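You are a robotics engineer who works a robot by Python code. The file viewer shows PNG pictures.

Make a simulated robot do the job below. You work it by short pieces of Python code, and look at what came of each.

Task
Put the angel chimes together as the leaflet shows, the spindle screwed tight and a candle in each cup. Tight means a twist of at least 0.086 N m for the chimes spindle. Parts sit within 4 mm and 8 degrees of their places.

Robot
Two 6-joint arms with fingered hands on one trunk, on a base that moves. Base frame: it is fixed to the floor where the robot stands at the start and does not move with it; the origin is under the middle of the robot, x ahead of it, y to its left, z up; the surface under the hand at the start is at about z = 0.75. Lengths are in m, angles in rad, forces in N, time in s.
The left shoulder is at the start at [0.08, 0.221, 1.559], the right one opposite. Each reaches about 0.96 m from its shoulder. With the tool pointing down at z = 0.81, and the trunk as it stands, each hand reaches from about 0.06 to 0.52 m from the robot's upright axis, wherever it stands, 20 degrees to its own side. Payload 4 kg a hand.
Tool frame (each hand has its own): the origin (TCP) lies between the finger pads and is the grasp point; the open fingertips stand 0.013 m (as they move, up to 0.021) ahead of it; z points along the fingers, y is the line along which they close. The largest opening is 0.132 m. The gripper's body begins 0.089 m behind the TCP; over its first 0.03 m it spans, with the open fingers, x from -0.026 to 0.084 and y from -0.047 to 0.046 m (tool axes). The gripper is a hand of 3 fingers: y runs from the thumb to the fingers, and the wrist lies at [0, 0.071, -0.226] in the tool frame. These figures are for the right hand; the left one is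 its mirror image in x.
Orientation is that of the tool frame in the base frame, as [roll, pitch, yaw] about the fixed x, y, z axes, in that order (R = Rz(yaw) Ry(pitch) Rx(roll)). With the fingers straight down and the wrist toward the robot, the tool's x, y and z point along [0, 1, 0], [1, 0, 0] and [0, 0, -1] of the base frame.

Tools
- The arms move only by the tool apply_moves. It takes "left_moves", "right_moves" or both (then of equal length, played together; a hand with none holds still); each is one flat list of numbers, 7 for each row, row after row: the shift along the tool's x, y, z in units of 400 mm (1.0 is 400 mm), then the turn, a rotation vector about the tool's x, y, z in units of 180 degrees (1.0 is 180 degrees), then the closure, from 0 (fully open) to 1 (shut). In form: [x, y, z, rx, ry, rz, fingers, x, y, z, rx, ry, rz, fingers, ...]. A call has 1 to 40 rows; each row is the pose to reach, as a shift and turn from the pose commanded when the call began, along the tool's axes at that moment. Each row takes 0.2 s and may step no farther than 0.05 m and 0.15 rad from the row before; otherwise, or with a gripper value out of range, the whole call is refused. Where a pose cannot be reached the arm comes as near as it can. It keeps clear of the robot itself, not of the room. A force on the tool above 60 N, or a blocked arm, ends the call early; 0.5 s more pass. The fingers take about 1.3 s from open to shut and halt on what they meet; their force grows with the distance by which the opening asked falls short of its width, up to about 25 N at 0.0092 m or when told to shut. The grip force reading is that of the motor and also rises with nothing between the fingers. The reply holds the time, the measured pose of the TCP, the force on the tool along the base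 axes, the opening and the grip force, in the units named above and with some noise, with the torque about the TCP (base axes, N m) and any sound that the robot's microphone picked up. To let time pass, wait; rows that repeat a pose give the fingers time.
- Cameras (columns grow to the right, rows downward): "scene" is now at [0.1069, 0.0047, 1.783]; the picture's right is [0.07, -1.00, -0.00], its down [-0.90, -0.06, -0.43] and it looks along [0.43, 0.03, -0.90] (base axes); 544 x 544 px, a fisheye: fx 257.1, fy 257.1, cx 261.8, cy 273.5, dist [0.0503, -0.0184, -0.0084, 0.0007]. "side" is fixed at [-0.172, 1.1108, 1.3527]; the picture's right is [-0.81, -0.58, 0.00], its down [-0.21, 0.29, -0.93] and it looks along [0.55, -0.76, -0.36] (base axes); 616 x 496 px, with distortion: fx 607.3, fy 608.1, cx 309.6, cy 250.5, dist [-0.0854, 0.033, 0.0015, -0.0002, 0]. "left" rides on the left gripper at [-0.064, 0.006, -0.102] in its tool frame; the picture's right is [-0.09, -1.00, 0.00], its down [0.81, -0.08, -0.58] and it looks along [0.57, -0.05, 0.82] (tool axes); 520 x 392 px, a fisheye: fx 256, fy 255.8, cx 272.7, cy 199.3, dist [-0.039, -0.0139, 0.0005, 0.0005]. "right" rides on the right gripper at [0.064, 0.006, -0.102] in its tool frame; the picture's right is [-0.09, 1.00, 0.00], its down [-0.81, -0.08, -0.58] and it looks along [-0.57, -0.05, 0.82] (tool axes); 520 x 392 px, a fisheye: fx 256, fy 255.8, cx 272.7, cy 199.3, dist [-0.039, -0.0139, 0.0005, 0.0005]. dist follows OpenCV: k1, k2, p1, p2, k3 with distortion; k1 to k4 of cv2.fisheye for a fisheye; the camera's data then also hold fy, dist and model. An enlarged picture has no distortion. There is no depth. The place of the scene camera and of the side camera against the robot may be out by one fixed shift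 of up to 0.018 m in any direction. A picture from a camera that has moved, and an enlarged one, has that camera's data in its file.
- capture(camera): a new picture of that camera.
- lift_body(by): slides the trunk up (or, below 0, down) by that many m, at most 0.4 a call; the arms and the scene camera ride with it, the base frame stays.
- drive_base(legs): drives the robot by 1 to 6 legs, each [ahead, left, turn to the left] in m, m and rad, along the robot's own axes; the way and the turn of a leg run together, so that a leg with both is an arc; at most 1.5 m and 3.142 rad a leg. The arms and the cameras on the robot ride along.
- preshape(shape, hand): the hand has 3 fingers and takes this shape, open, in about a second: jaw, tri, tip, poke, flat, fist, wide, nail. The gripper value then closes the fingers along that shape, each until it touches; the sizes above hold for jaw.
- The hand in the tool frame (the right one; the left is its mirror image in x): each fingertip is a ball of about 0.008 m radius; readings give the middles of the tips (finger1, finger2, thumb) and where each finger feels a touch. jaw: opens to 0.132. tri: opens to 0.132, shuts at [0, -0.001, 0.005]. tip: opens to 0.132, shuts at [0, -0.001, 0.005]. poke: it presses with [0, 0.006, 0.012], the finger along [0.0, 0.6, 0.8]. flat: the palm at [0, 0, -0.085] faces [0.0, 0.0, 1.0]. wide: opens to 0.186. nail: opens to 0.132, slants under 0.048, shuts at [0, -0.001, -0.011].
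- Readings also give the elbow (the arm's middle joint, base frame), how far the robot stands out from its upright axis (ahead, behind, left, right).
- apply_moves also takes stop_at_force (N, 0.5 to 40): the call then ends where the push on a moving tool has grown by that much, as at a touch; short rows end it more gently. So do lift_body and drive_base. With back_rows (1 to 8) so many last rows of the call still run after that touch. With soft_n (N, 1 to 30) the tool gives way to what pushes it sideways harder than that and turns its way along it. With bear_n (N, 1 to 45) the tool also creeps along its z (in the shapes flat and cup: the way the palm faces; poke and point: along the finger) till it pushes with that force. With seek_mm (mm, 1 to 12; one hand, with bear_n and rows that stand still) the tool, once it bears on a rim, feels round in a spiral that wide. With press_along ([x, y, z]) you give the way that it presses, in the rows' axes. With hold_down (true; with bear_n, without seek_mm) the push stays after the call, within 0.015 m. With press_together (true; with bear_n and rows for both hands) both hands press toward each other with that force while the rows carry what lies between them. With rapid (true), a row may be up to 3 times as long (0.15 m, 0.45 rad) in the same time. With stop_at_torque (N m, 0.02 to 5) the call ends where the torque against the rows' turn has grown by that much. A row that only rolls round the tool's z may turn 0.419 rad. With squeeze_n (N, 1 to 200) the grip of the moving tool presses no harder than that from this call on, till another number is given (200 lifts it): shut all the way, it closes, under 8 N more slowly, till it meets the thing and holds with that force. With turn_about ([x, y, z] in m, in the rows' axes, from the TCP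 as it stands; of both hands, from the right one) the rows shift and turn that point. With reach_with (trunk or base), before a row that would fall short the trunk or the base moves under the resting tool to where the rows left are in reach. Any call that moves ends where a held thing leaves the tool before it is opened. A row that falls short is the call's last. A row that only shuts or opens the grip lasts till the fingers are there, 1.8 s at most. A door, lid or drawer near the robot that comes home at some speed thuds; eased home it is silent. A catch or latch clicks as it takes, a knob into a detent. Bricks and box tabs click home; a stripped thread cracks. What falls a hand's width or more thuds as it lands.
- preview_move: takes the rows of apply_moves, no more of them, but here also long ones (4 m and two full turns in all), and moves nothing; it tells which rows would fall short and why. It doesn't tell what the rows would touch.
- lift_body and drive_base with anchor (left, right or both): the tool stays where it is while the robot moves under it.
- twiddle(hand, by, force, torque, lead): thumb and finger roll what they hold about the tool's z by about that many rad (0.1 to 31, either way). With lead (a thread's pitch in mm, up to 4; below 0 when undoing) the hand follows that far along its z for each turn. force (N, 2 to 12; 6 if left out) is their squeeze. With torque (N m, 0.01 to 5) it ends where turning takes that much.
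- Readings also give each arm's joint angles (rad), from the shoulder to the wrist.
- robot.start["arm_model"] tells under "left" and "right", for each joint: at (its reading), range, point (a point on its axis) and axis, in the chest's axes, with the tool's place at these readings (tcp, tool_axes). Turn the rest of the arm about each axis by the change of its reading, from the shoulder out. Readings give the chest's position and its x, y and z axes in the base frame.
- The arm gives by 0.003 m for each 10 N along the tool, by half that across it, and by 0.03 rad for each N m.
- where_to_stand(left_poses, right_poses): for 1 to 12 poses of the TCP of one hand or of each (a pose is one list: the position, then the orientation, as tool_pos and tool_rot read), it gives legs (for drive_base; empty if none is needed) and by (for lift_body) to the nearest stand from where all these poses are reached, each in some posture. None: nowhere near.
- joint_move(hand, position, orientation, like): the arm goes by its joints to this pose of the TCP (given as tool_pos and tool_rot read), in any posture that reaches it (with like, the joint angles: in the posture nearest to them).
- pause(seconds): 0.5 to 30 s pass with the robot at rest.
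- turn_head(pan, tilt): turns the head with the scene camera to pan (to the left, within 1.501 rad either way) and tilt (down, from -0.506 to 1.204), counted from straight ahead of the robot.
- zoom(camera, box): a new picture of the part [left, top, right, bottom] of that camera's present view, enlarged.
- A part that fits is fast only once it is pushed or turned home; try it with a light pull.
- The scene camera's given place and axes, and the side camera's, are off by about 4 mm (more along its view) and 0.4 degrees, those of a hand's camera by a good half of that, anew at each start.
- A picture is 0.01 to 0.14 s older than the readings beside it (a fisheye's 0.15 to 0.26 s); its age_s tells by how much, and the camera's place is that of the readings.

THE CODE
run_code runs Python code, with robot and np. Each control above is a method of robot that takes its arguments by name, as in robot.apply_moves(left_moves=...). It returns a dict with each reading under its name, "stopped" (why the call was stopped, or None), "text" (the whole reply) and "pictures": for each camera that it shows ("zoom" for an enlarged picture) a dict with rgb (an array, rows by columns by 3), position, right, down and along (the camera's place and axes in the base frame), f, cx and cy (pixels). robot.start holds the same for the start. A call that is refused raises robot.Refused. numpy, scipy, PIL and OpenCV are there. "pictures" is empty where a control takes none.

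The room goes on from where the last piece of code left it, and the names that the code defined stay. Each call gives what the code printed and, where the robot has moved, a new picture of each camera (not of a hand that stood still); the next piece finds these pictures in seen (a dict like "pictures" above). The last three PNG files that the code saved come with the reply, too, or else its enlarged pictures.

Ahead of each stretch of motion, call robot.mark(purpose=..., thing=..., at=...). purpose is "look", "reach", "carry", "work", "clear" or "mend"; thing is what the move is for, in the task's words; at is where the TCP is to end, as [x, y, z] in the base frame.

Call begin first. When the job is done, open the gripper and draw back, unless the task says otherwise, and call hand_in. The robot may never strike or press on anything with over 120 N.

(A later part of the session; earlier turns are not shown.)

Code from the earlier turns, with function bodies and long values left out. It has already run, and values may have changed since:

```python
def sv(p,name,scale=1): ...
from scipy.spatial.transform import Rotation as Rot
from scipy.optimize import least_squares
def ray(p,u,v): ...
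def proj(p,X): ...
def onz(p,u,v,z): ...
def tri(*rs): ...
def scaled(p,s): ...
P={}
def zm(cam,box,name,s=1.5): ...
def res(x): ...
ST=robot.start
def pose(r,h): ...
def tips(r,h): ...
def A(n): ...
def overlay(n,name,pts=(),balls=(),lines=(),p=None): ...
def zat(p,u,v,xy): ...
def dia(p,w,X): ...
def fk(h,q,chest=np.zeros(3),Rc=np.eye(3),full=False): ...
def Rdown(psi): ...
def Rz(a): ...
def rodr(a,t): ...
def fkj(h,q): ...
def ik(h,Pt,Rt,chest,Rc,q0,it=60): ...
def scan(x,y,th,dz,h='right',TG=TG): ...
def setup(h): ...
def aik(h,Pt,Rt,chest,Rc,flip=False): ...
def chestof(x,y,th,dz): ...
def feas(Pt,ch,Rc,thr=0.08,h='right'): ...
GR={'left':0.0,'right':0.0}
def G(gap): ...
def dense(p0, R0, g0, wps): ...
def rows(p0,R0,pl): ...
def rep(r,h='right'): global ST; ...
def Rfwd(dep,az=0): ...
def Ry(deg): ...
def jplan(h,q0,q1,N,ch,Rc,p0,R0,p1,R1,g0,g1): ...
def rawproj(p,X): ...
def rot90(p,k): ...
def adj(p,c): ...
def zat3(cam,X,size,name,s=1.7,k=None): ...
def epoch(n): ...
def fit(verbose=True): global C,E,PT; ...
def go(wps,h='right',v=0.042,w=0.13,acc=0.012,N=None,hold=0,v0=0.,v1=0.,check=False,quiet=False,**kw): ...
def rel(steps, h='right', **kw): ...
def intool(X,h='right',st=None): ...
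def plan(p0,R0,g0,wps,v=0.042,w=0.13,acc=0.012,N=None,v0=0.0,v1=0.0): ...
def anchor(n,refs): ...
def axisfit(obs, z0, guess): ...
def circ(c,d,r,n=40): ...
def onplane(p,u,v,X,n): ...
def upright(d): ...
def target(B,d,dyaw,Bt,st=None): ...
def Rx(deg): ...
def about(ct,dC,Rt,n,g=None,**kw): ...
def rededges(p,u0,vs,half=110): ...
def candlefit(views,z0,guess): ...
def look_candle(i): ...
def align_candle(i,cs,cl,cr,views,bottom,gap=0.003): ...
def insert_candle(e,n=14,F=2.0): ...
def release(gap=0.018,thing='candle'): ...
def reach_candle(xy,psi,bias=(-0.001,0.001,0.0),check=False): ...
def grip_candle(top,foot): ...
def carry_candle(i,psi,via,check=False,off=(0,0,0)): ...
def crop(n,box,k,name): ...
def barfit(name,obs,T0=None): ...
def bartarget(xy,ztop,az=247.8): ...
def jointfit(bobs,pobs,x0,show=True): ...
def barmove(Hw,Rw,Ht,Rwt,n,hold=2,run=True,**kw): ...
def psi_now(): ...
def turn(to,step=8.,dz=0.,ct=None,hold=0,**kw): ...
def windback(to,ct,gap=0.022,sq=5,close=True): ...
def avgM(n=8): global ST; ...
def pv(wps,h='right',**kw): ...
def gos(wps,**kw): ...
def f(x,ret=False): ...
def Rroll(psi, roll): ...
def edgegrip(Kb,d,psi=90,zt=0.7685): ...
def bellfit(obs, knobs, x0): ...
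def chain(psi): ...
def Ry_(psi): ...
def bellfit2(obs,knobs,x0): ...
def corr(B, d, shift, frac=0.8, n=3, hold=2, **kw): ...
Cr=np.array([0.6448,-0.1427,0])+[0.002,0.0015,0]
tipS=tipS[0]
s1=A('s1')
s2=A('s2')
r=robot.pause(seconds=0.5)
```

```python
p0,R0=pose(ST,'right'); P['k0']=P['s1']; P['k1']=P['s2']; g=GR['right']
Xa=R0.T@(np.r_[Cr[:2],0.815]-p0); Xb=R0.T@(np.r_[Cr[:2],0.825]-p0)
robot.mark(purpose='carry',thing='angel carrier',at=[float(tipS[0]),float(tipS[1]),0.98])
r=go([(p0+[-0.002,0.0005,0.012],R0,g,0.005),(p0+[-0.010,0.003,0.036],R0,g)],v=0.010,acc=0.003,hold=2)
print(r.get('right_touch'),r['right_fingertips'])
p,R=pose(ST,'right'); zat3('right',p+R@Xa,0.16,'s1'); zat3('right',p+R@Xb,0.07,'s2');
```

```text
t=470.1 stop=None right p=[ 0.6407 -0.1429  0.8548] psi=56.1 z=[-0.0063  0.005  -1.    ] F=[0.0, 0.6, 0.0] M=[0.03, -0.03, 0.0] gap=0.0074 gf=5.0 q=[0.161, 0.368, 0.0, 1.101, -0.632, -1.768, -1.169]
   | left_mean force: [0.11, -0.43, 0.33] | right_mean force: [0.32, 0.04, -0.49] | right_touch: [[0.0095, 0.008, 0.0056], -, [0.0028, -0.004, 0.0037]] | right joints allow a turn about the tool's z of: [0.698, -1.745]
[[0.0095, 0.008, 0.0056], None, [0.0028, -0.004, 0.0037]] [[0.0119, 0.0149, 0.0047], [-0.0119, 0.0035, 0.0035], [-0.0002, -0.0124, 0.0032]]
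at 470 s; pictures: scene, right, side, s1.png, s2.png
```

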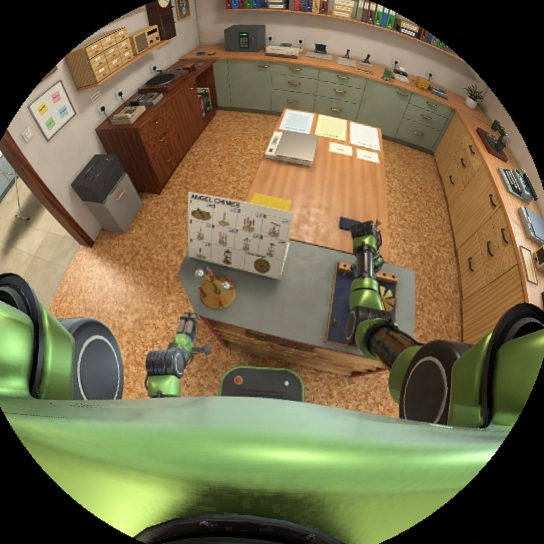

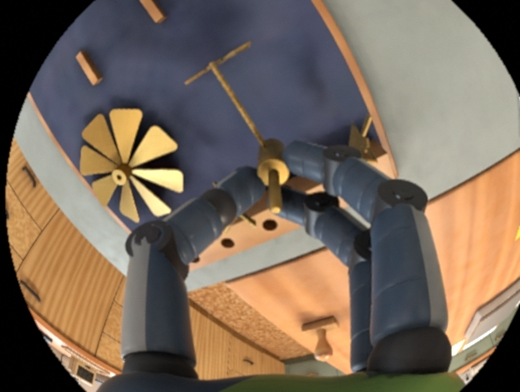

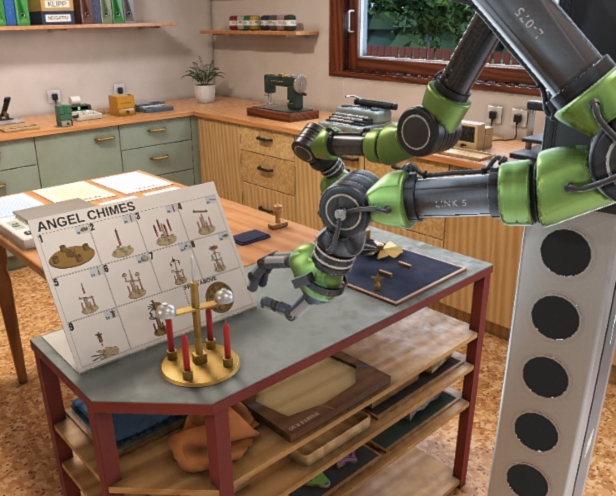

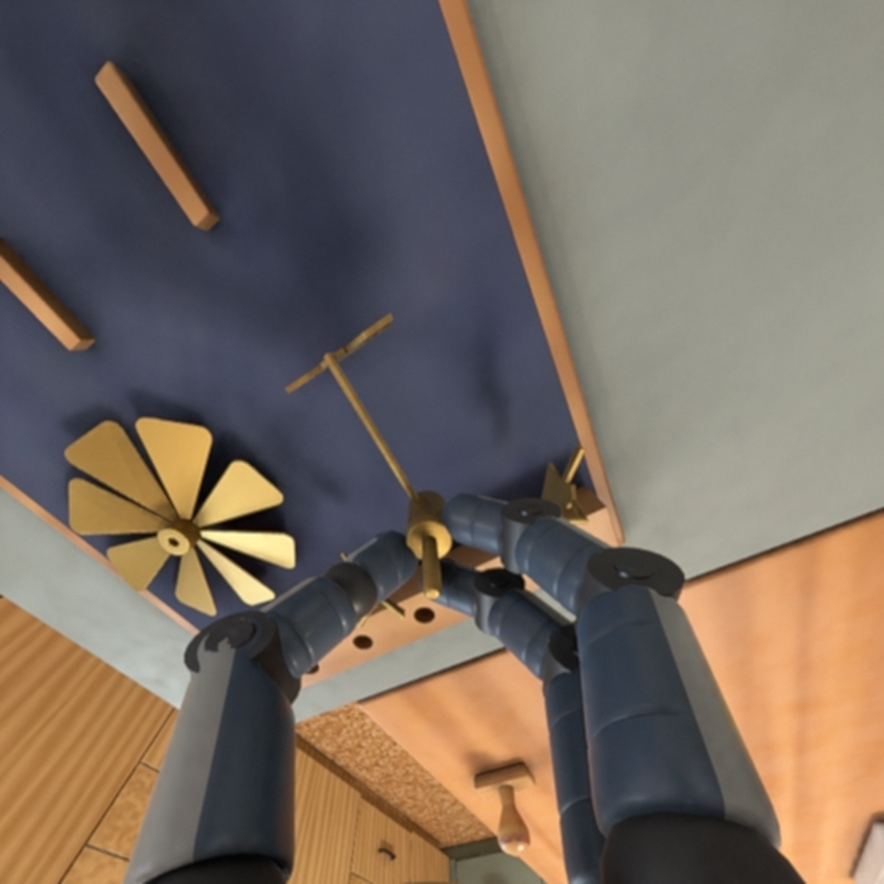

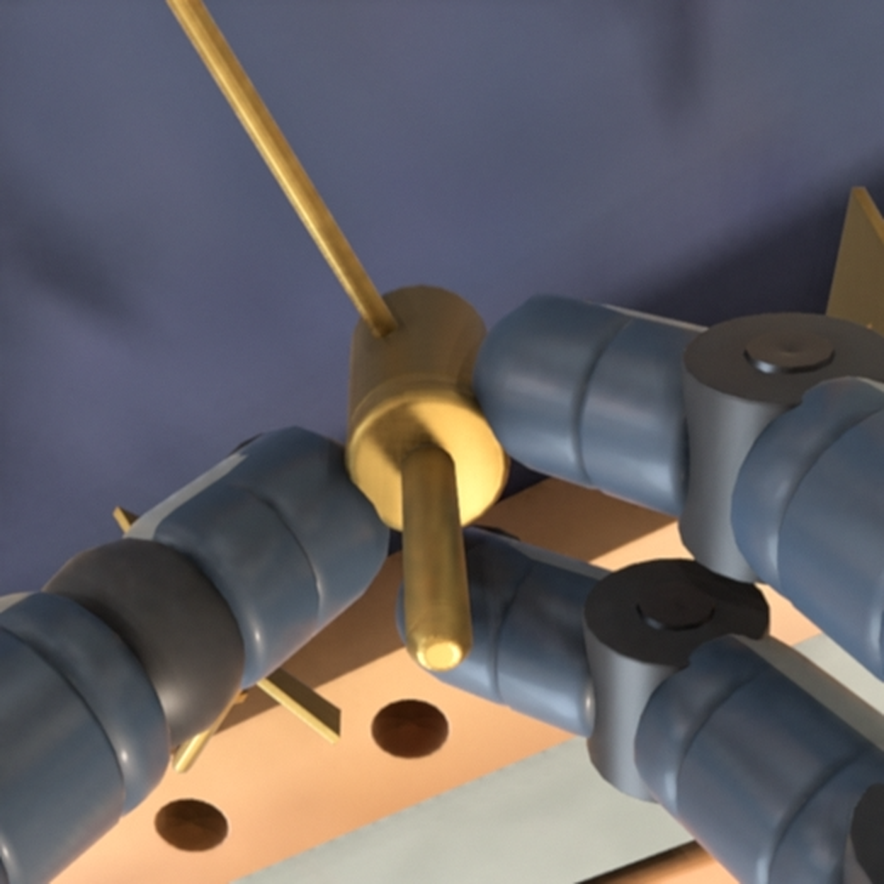

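```python
s2=A('s2'); p0,R0=pose(ST,'right'); g=GR['right']
zt=(p0+R0@np.array([0,0,0.0008]))[2]
H=onz(s2,427,465,zt); T=onz(s2,438,655,zt+0.0284); ax=(T-H)/np.linalg.norm(T-H); hb_t=intool(H-ax*0.0257); ax_t=R0.T@ax; print(intool(H),hb_t,ax,ax_t)
tipS=np.array([0.5737,0.4235,0.9745])
def Rh(psi): return Rz(np.radians(psi-56.1))@upright(ax)@R0
Rt=Rh(134.5); pt=tipS+[0,0,0.009]-Rt@hb_t
wps=[(np.array([0.61,-0.04,0.915]),Rh(72),g,0.05),(np.array([0.545,0.24,1.02]),Rh(136),g,0.06),(pt+[-0.016,-0.036,0.024],Rh(137),g,0.02),(pt+[0,0,0.016],Rt,g,0.008),(pt,Rt,g)]
r=gos(wps,v=0.032,w=0.10,acc=0.005,v1=(0.015,0.008),hold=2); print(r.get('right_touch'))
X=tipS+[0,0,0.015]
zat3('left',X,0.09,'c2'); zat3('side',X,0.12,'c3'); p,R=pose(ST,'right'); zat3('right',p+R@Xb,0.07,'s2');
```

```text
[0.0045 0.001  0.0008] [0.0045 0.0005 0.0265] [0.0163 0.0144 0.9998] [ 0.0025  0.0216 -0.9998]
every row is in reach
t=477.1 stop=None right p=[0.5769 0.4245 1.0112] psi=134.8 z=[-0.0181  0.0083 -0.9998] F=[0.3, 0.2, -0.2] M=[0.02, 0.01, 0.01] gap=0.0085 gf=5.8 q=[-0.934, 0.627, 0.0, 1.14, -0.695, -1.826, -1.576]
   | left_mean force: [-0.24, -0.03, -0.32] | right_mean force: [0.09, -0.15, -0.22] | right_touch: [[0.0088, 0.0074, 0.005], -, [0.0039, -0.0053, 0.0036]] | right joints allow a turn about the tool's z of: [0.349, -1.396]
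[[0.0088, 0.0074, 0.005], None, [0.0039, -0.0053, 0.0036]]
at 477 s; pictures: scene, right, side, c2.png, c3.png, s2.png
```

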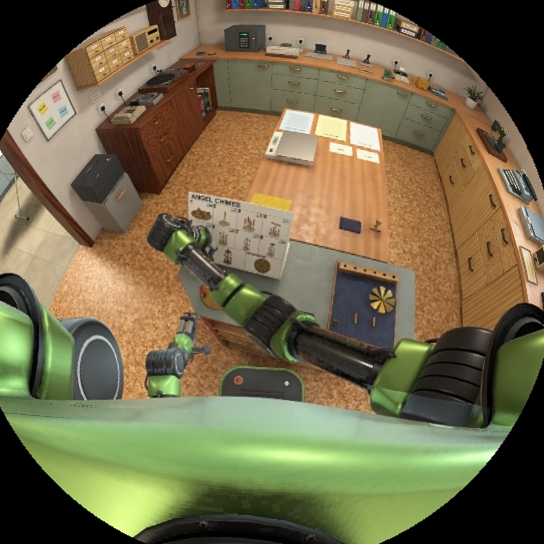

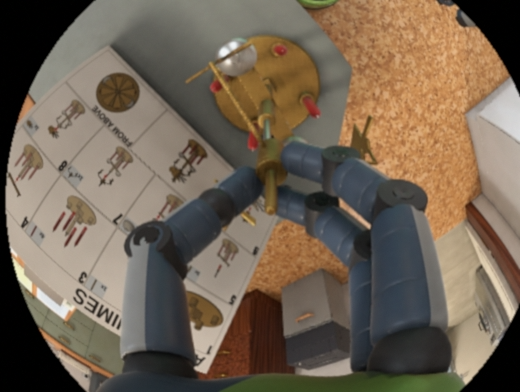

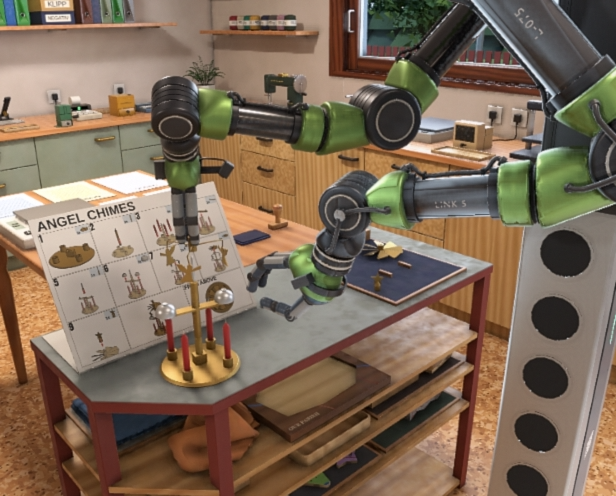

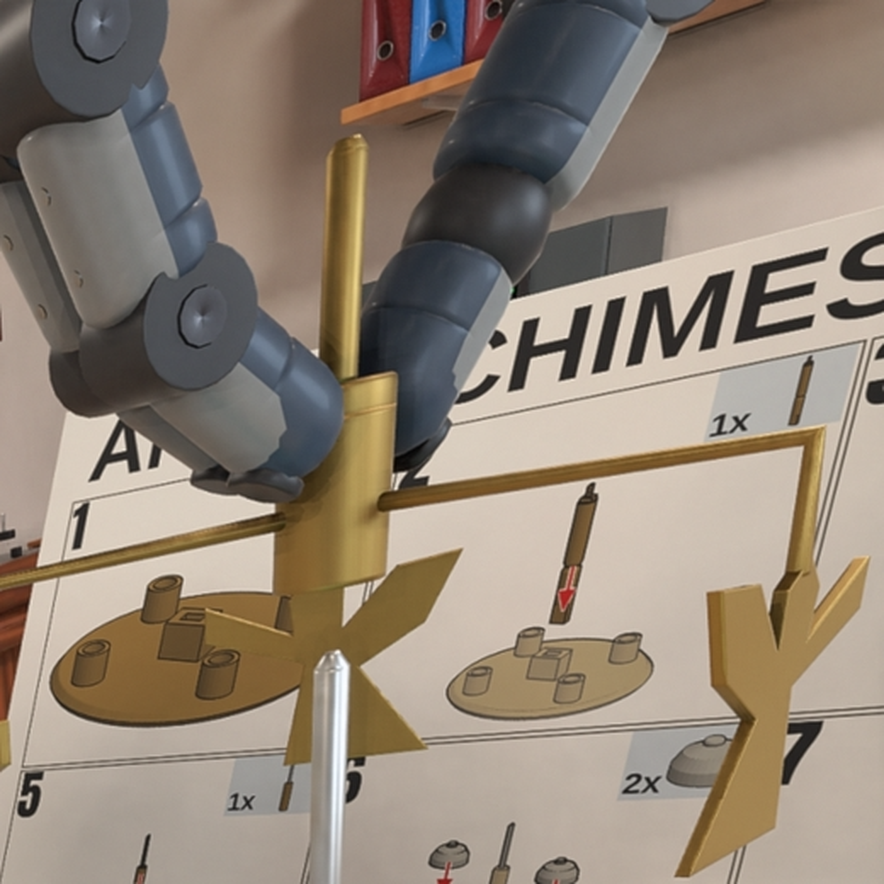

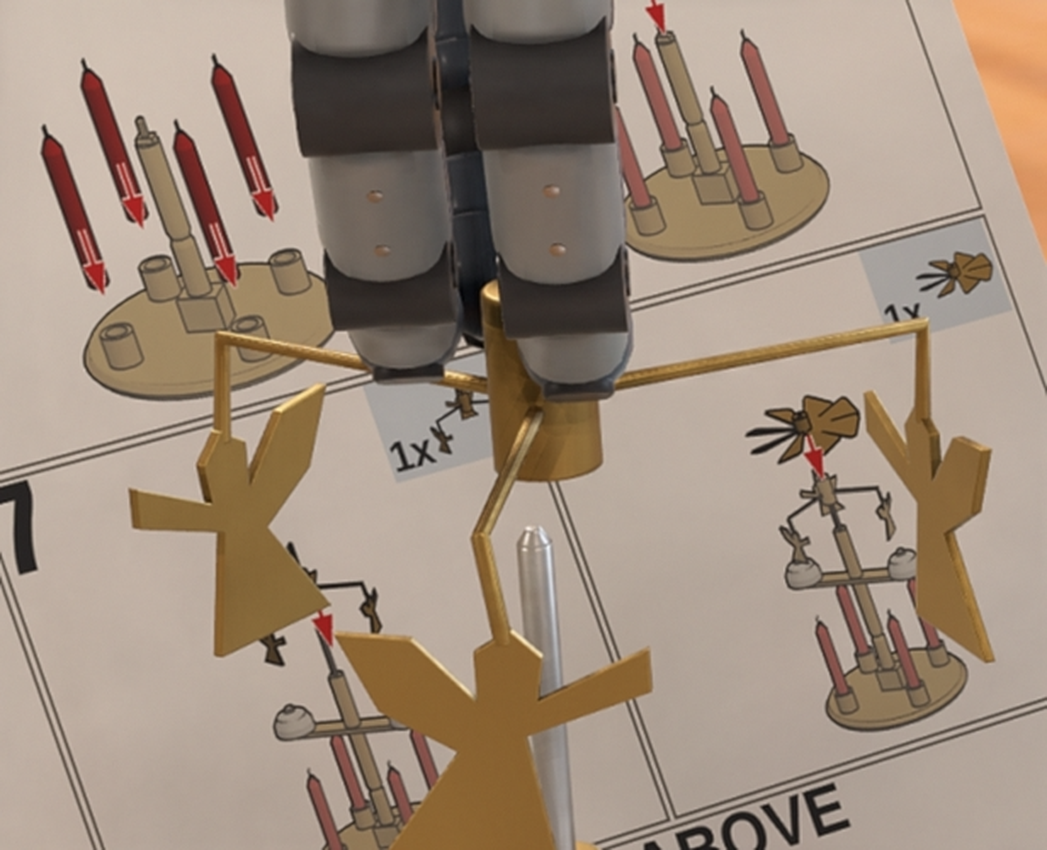

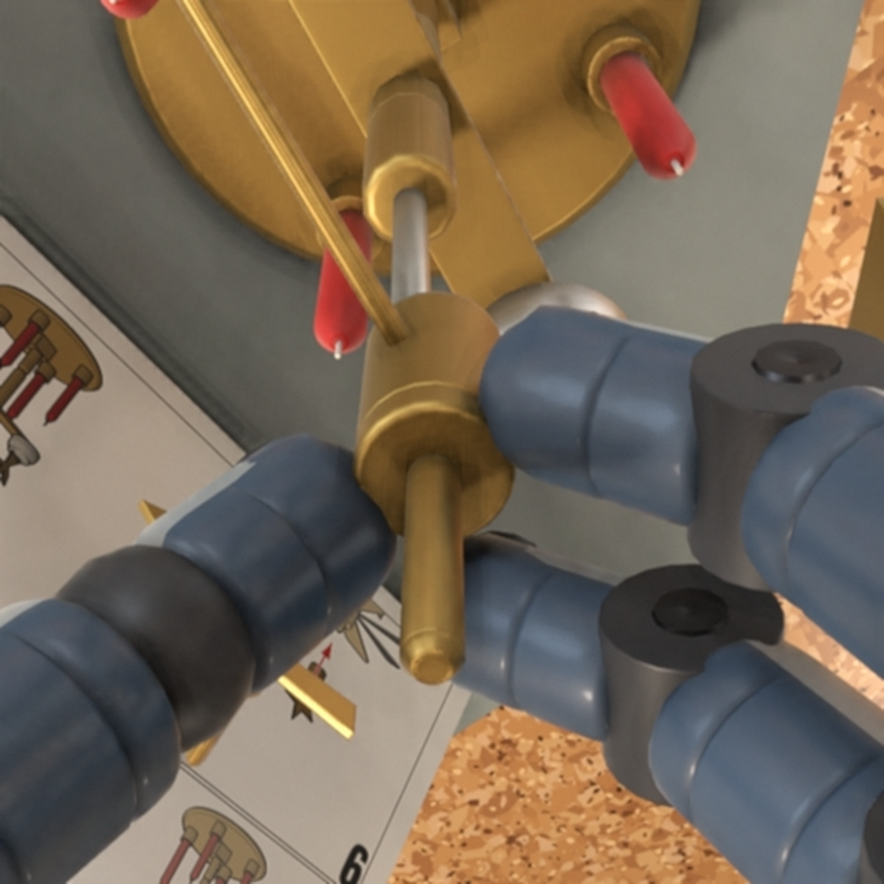

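```python
TS=tri(ray(A('c2'),334,653),ray(A('c3'),534,530)); print(TS); TS=TS[0]
c2=anchor('c2',[(TS,334,653)]); c3=anchor('c3',[(TS,534,530)])
HB=tri(ray(c2,330,584),ray(c3,549,460)); print(HB,(HB[0]-TS)*1000); HB=HB[0]
B,d=axisfit([(c2,330,584,0),(c2,350,137,0),(c3,549,460,0),(c3,536,293,0)],HB[2],HB); print(B,d)
# tilt from the three arm ends
def carfit(obs,x0):
    def f(x):
        R=Rot.from_rotvec([x[3],x[4],0]).as_matrix()@Rz(x[5]); out=[]
        for p,u,v,k in obs:
            Xl={'b':[0,0,0],'t':[0,0,0.0541]}.get(k) or [0.0572*np.cos(k*2*np.pi/3),0.0572*np.sin(k*2*np.pi/3),x[6]]
            X_=x[:3]+R@np.array(Xl); sc=np.linalg.norm(X_-p['position'])/p['f']*1000; out+=list((np.array(proj(p,X_))-[u,v])*sc)
        return np.array(out)
    s=least_squares(f,np.r_[x0,0,0,np.radians(246),0.01],x_scale=[.001]*3+[.02]*3+[.001]); print('res',np.round(s.fun,2)); x=s.x
    return x[:3],Rot.from_rotvec([x[3],x[4],0]).as_matrix()[:,2],np.degrees(x[5]),x[6]
B,d,yaw,hz=carfit([(c2,330,584,'b'),(c2,350,137,'t'),(c2,816,434,0),(c3,549,460,'b'),(c3,922,325,0),(c3,222,339,1),(c3,481,537,2)],HB); print(B,(B-TS)*1000,d,yaw,hz)
print('spindle axis',axisfit([(c2,334,653,0),(c2,325,884,0),(c3,534,530,0),(c3,558,845,0)],TS[2],TS))
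```

```text
(array([0.5733, 0.4236, 0.9742]), [np.float64(0.0), np.float64(0.0)])
c2 anchor mm 0.02
c3 anchor mm 0.02
(array([0.5693, 0.4237, 0.985 ]), [np.float64(0.5), np.float64(0.5)]) [-4.0183  0.0159 10.8105]
axis res mm [-0. -0. -0. -0.]
[0.569  0.4238 0.985 ] [ 0.0188 -0.014   0.9997]
res [-0.39  0.04 -0.04 -0.64  0.66 -0.14 -0.2   1.08  0.11  0.21 -0.17  0.07 -0.48  0.22]
[0.5691 0.4241 0.9845] [-4.167   0.4458 10.3507] [ 0.0213 -0.0178  0.9996] 247.86562736936585 0.010208813898889803
axis res mm [-0. -0. -0. -0.]
spindle axis (array([0.5733, 0.4236, 0.9742]), array([ 0.0086, -0.0079,  0.9999]))
at 477 s; pictures: none, as the robot has not moved
```

```python
g=GR['right']
r=rel([(0.0012,-0.0001,-0.002,0,g),(0.0025,-0.0002,-0.004,0,g),(0.0032,-0.0003,-0.006,0,g)]+[(0.0032,-0.0003,-0.006,0,g)]*2,stop_at_force=2)
zat3('left',X,0.09,'c2'); zat3('side',X,0.12,'c3');
```

```text
t=478.2 stop=None right p=[0.5785 0.4248 1.0047] psi=134.8 z=[-0.0181  0.0083 -0.9998] F=[-0.1, -0.7, -0.1] M=[0.01, 0.0, 0.01] gap=0.0085 gf=4.5 q=[-0.93, 0.63, 0.0, 1.117, -0.691, -1.808, -1.567]
   | left_mean force: [-0.23, 0.13, -0.4] | right_mean force: [0.5, 0.11, -0.2] | right_touch: [[0.0093, 0.006, 0.0057], -, [0.0032, -0.006, 0.0044]] | right joints allow a turn about the tool's z of: [0.349, -1.396]
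at 478 s; pictures: scene, right, side, c2.png, c3.png
```

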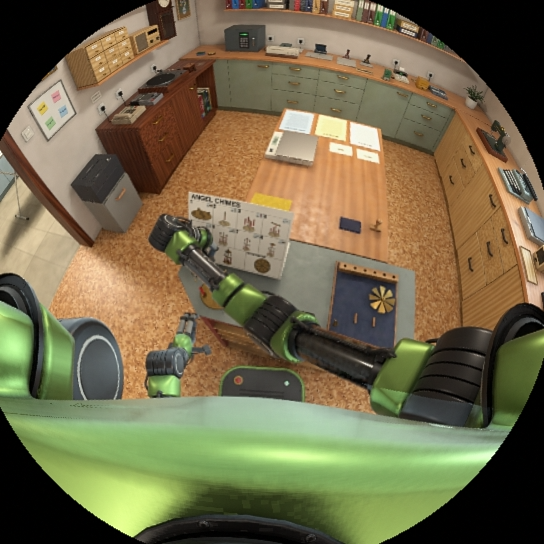

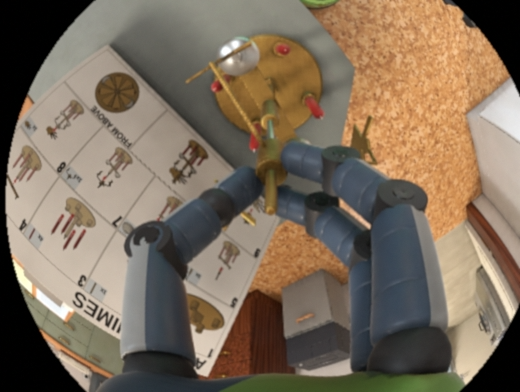

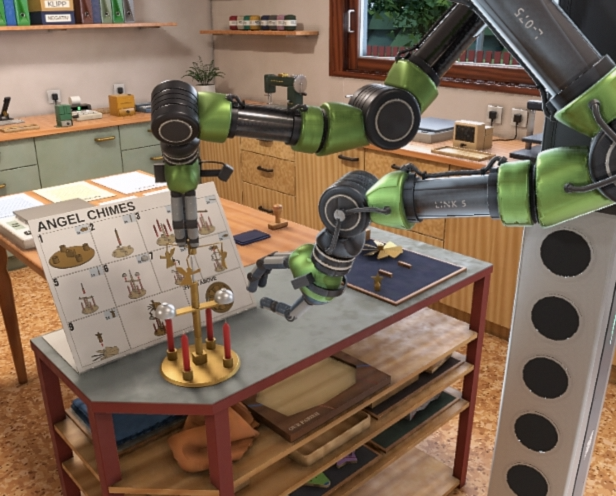

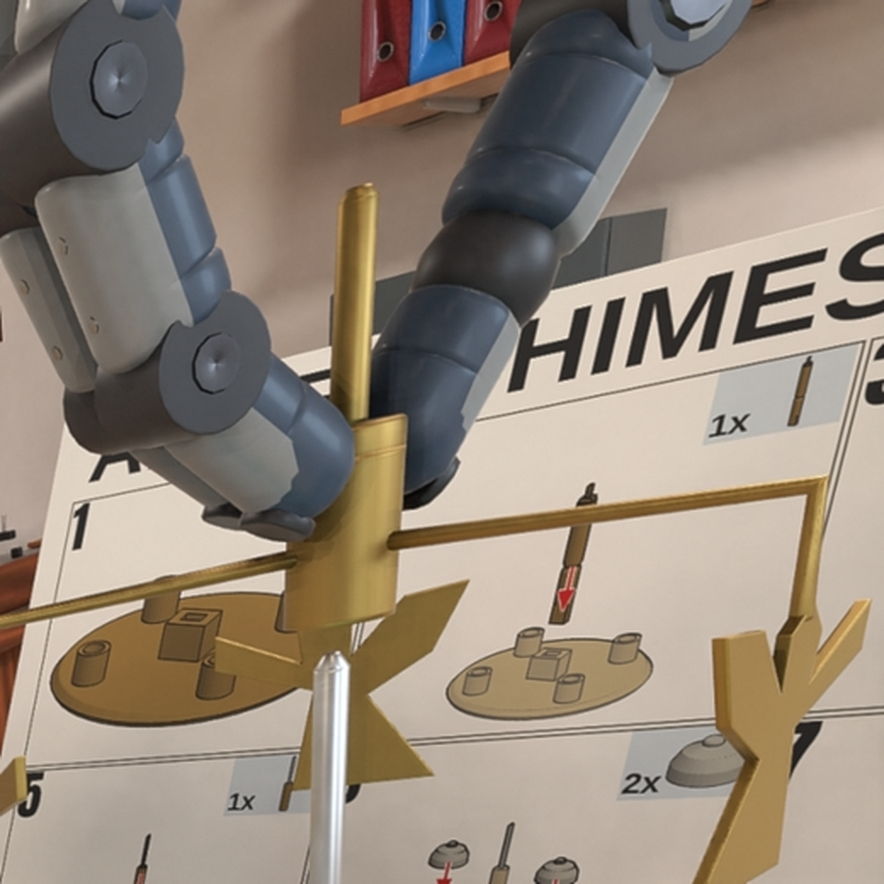

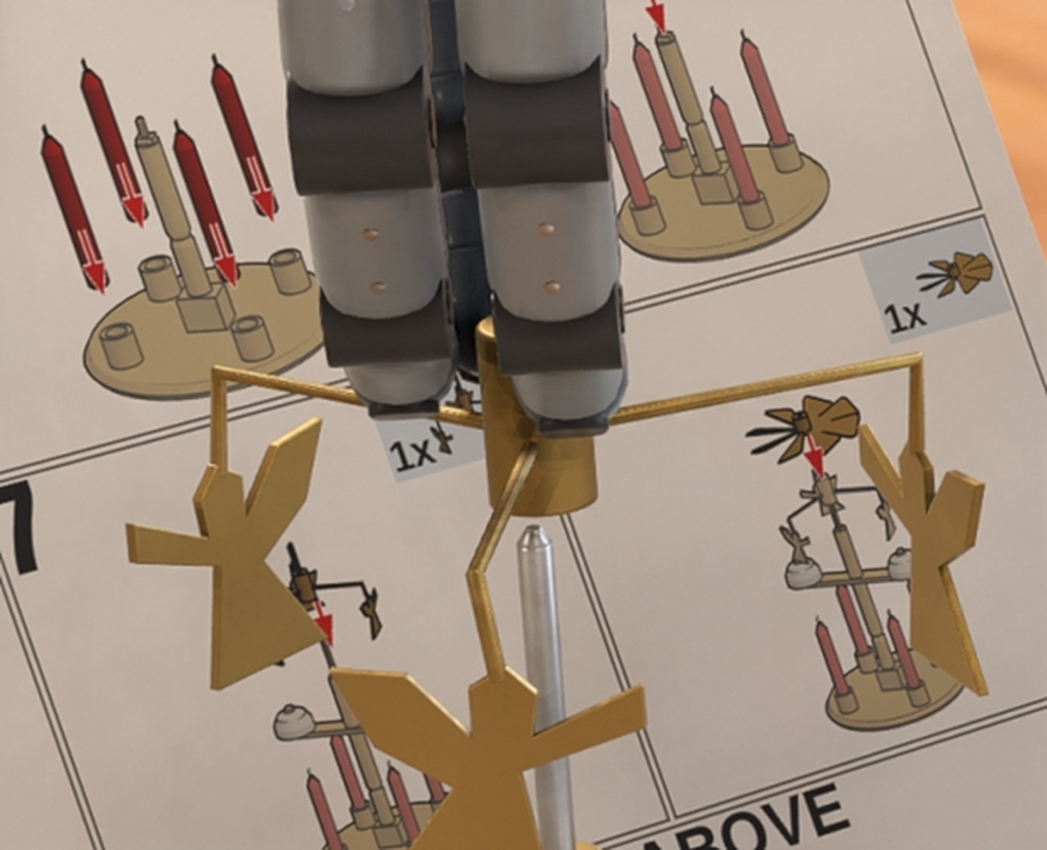

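```python
c2=anchor('c2',[(TS,333,653)]); c3=anchor('c3',[(TS,534,530)])
B,d,yaw,hz=carfit([(c2,340,619,'b'),(c2,361,186,'t'),(c2,818,485,0),(c3,543,495,'b'),(c3,916,360,0),(c3,217,373,1),(c3,476,573,2)],HB); print(B,(B-TS)*1000,d,yaw,hz)
B2,d2=axisfit([(c2,340,619,0),(c2,361,186,0),(c3,543,495,0),(c3,531,328,0)],B[2],B); print((B2-TS)*1000,d2)
```

```text
c2 anchor mm 0.11
c3 anchor mm 0.02
res [-0.37  0.24 -0.14 -0.48  0.57  0.15 -0.07  0.49 -0.   -0.17 -0.02  0.03 -0.39  0.09]
[0.572  0.4229 0.979 ] [-1.3468 -0.7518  4.7593] [ 0.0222 -0.0165  0.9996] 247.95474865052103 0.009839385658182456
axis res mm [-0. -0.  0.  0.]
[-1.2651 -0.9988  4.7593] [ 0.0116 -0.0153  0.9998]
at 478 s; pictures: none, as the robot has not moved
```

```python
g=GR['right']
st=[(0.0005,0.0004,-0.001,0,g),(0.001,0.0007,-0.002,0,g)]+[(0.001,0.0007,-0.002-0.0015*i,0,g) for i in range(1,7)]+[(0.001,0.0007,-0.011-0.002*i,0,g) for i in range(1,11)]
r=rel(st,stop_at_force=2); print(r.get('right_touch'))
X2=tipS+[0,0,0.0]
zat3('left',X2,0.09,'c2'); zat3('side',X2,0.14,'c3');
```

```text
t=482.5 stop=stopped in row 18 (right hand): the force on the tool changed by as much as was asked; the commanded pose now lies on the row's line, as far along as the tool got right p=[0.5795 0.4271 0.9781] psi=134.8 z=[-0.0181  0.0083 -0.9998] F=[-0.3, -1.0, -1.4] M=[-0.05, -0.02, -0.01] gap=0.0089 gf=5.2 q=[-0.93, 0.634, 0.0, 1.033, -0.681, -1.747, -1.513]
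   | right_touch: [[0.0088, 0.0074, 0.0028], -, [0.0036, -0.0062, 0.0026]] | right joints allow a turn about the tool's z of: [0.698, -1.396] | stopped in row 18 (right hand): the force on the tool changed by as much as was asked; the commanded pose now lies on the row's line, as far along as the tool got
[[0.0088, 0.0074, 0.0028], None, [0.0036, -0.0062, 0.0026]]
at 483 s; pictures: scene, right, side, c2.png, c3.png
```

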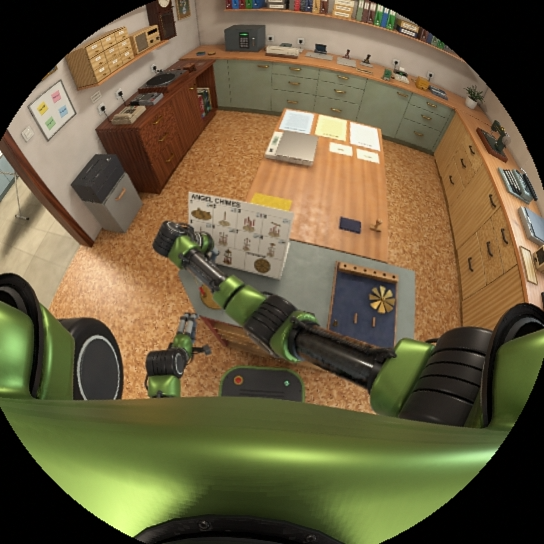

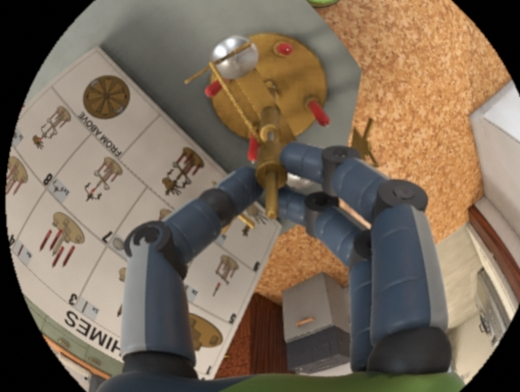

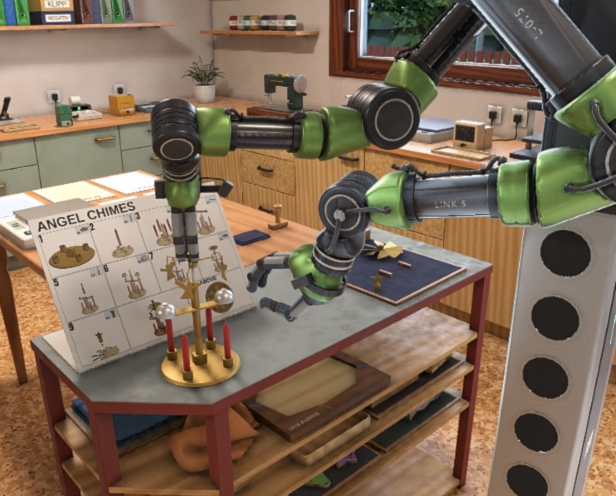

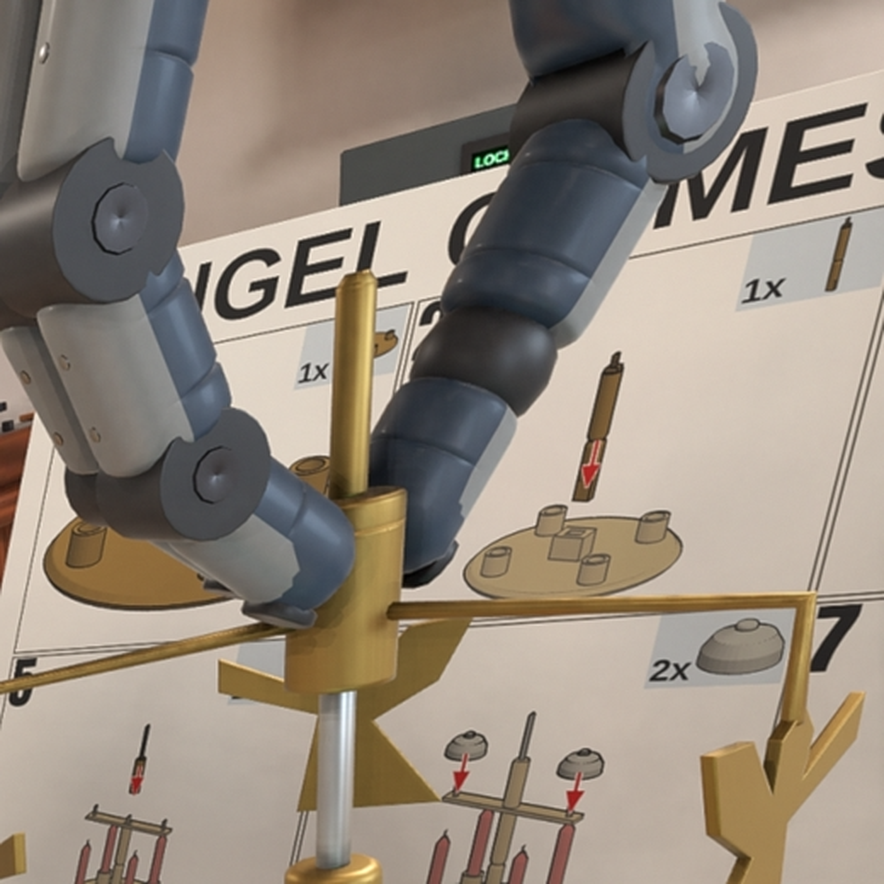

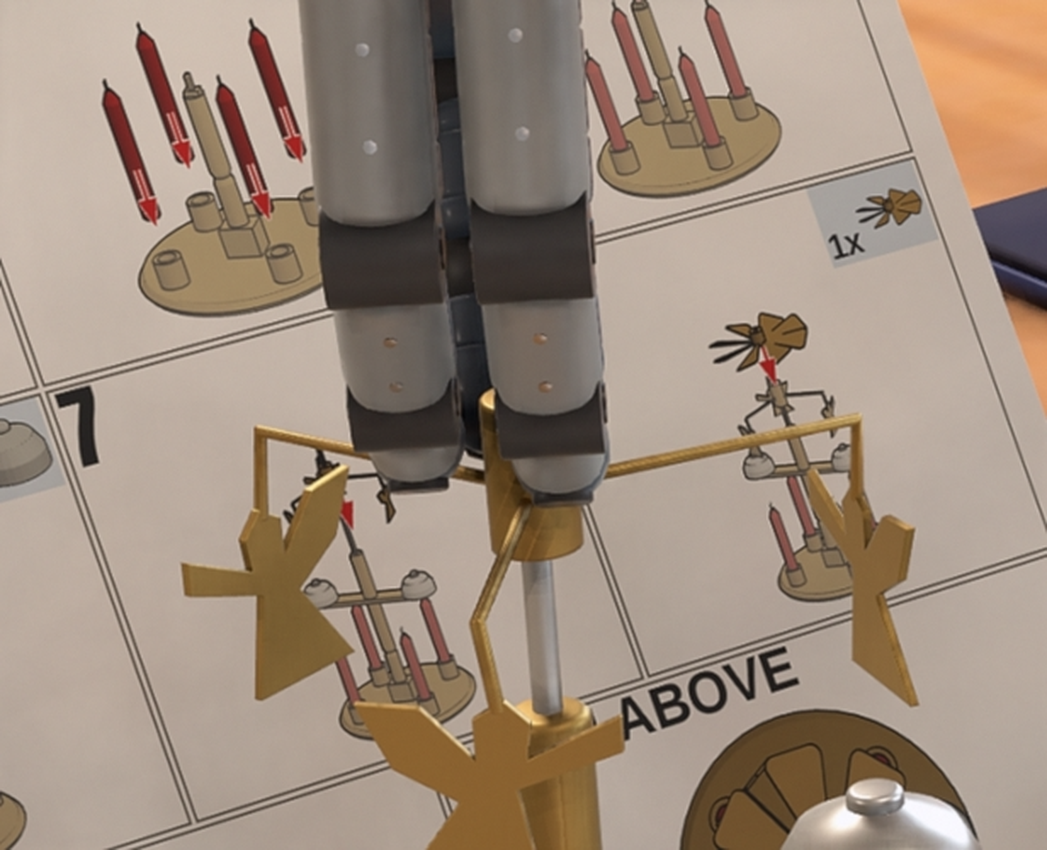

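```python
ok=release(0.030,'angel carrier'); print(ok, ST.get('right_touch'))
zat3('left',X2,0.09,'c2'); zat3('scene',[0.579,-0.269,0.775],0.15,'f1'); zat3('side',[0.579,-0.269,0.775],0.17,'f2');
```

```text
t=484.0 stop=None right p=[0.5794 0.4271 0.9781] psi=134.8 z=[-0.0181  0.0083 -0.9998] F=[-0.2, -0.5, 0.3] M=[0.0, 0.01, 0.01] gap=0.0287 gf=0.2 q=[-0.93, 0.634, 0.0, 1.031, -0.681, -1.745, -1.513]
   | left_mean force: [0.02, -0.17, 0.01] | right_mean force: [-0.01, 0.09, -0.2] | right joints allow a turn about the tool's z of: [0.698, -1.396]
True None
at 484 s; pictures: scene, right, side, c2.png, f1.png, f2.png
```

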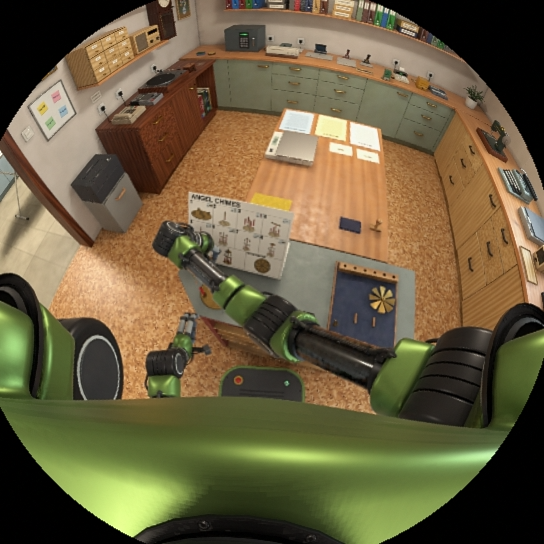

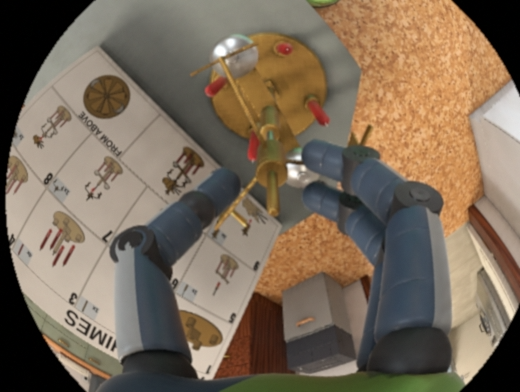

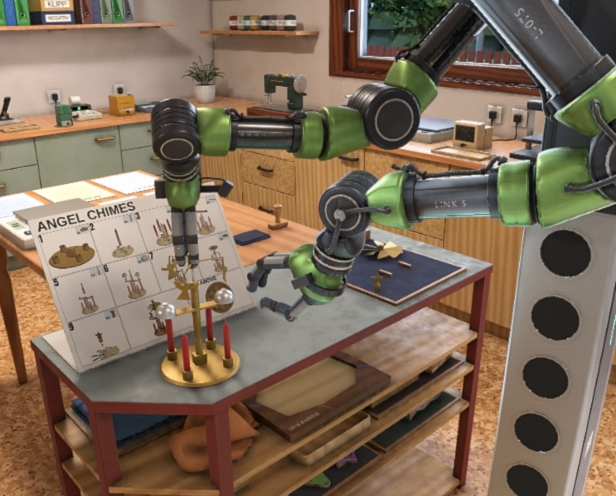

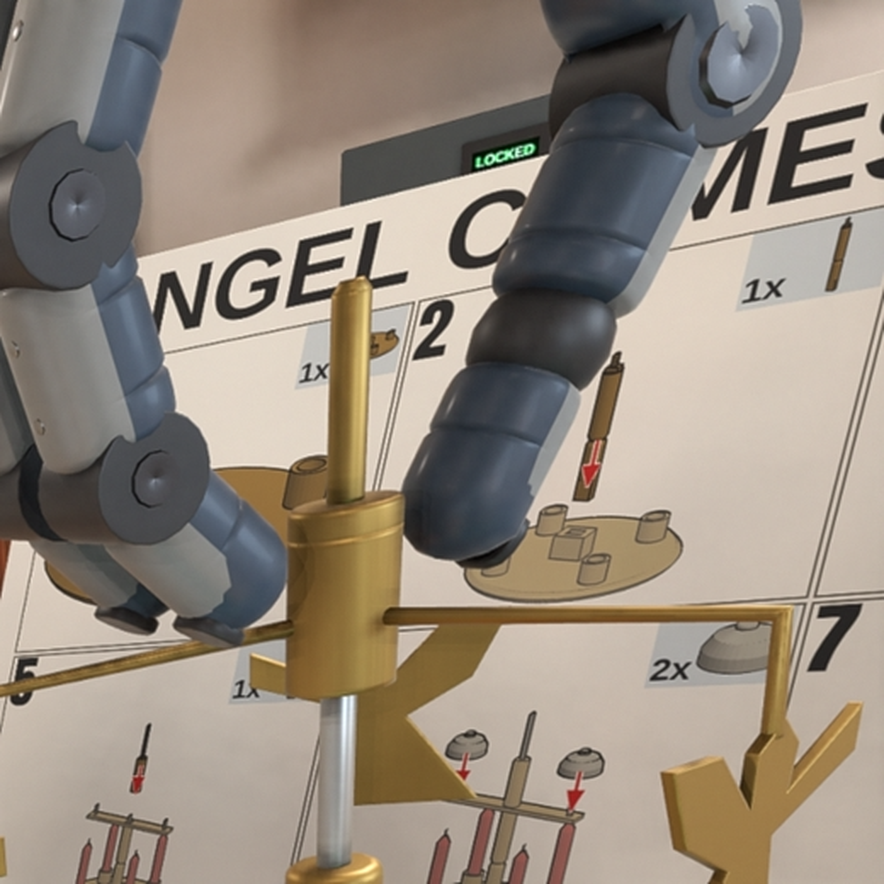

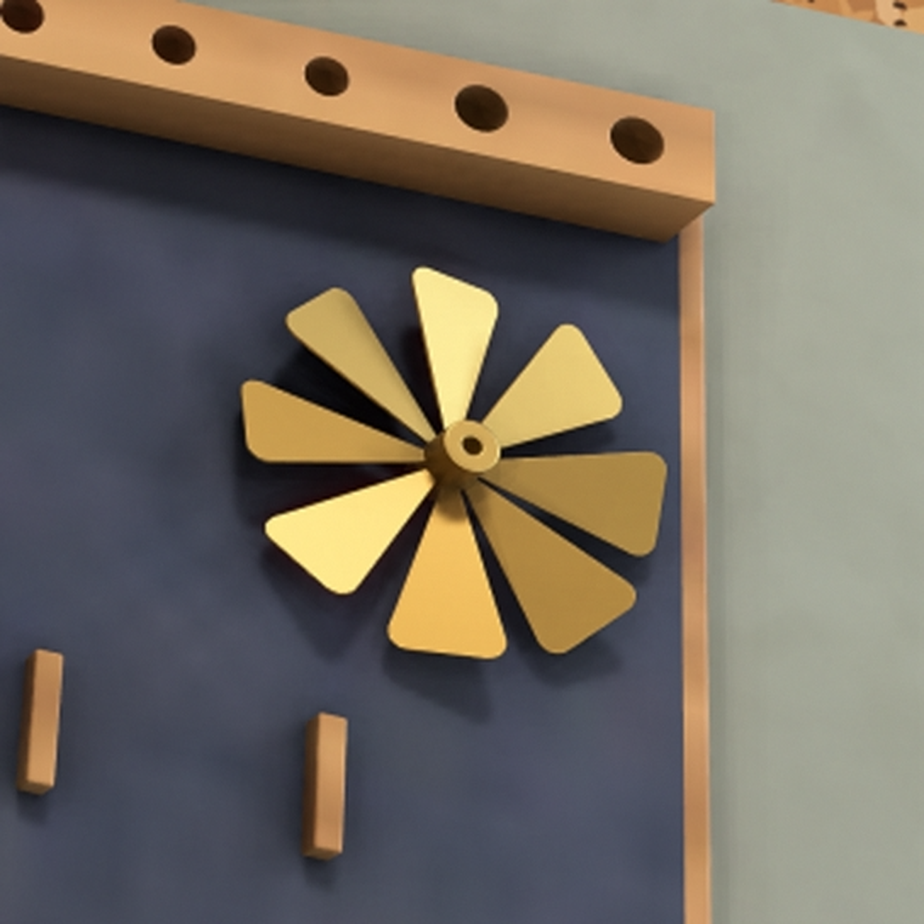

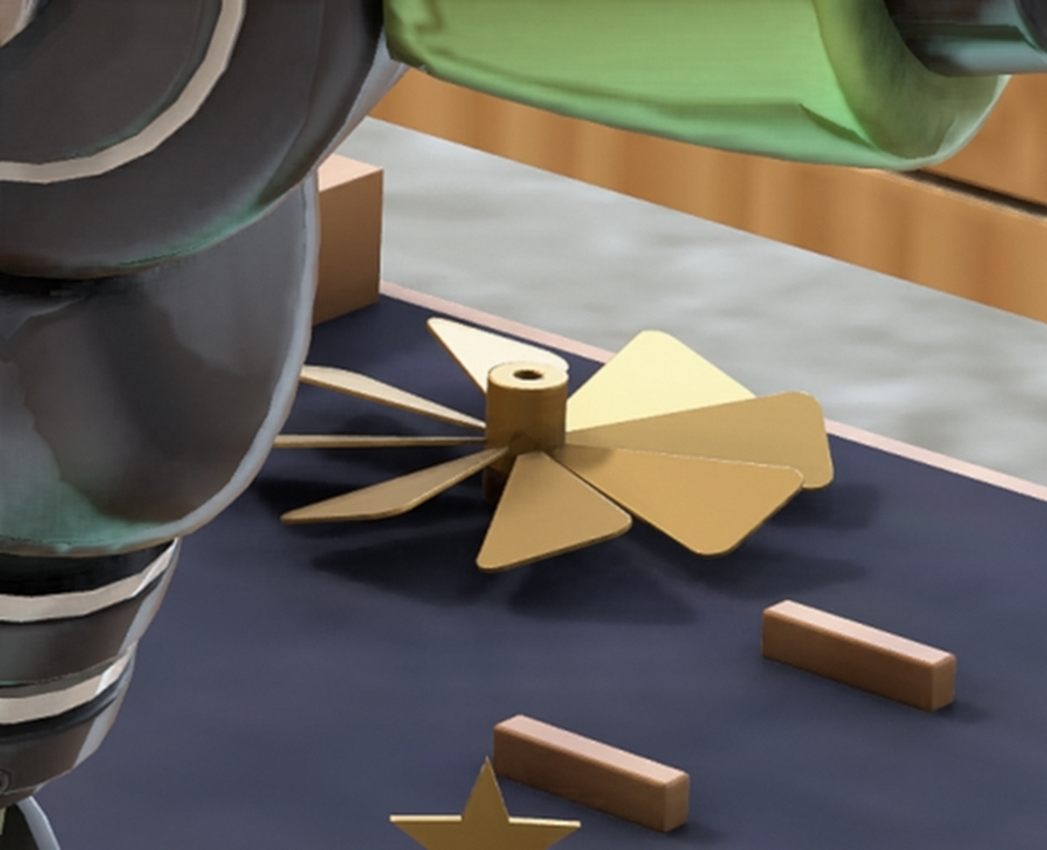

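```python
f1=A('f1'); f2=A('f2')
FT=tri(ray(f1,472,446),ray(f2,528,375)); print('top',FT); FT=FT[0]
vert=(np.r_[FT[:2],0],np.array([0,0,1.]))
for v in (440,495): print(v,tri(ray(f2,526-(v-375)*0.02,v),vert))
print('dia',80/f2['f']*((FT-f2['position'])@f2['along']), 54/f1['f']*((FT-f1['position'])@f1['along']))
zat3('side',FT-[0,0,0.012],0.05,'g1'); zat3('scene',FT-[0,0,0.012],0.06,'g2'); zat3('side',[0.467,-0.055,0.782],0.07,'g3');
```

```text
top (array([ 0.5784, -0.27  ,  0.7857]), [np.float64(0.4), np.float64(0.4)])
440 (array([ 0.5786, -0.2699,  0.772 ]), [np.float64(0.2), np.float64(0.2)])
495 (array([ 0.5785, -0.27  ,  0.7602]), [np.float64(0.1), np.float64(0.1)])
dia 0.01586700446380538 0.015756466789929185
at 484 s; pictures: g1.png, g2.png, g3.png
```

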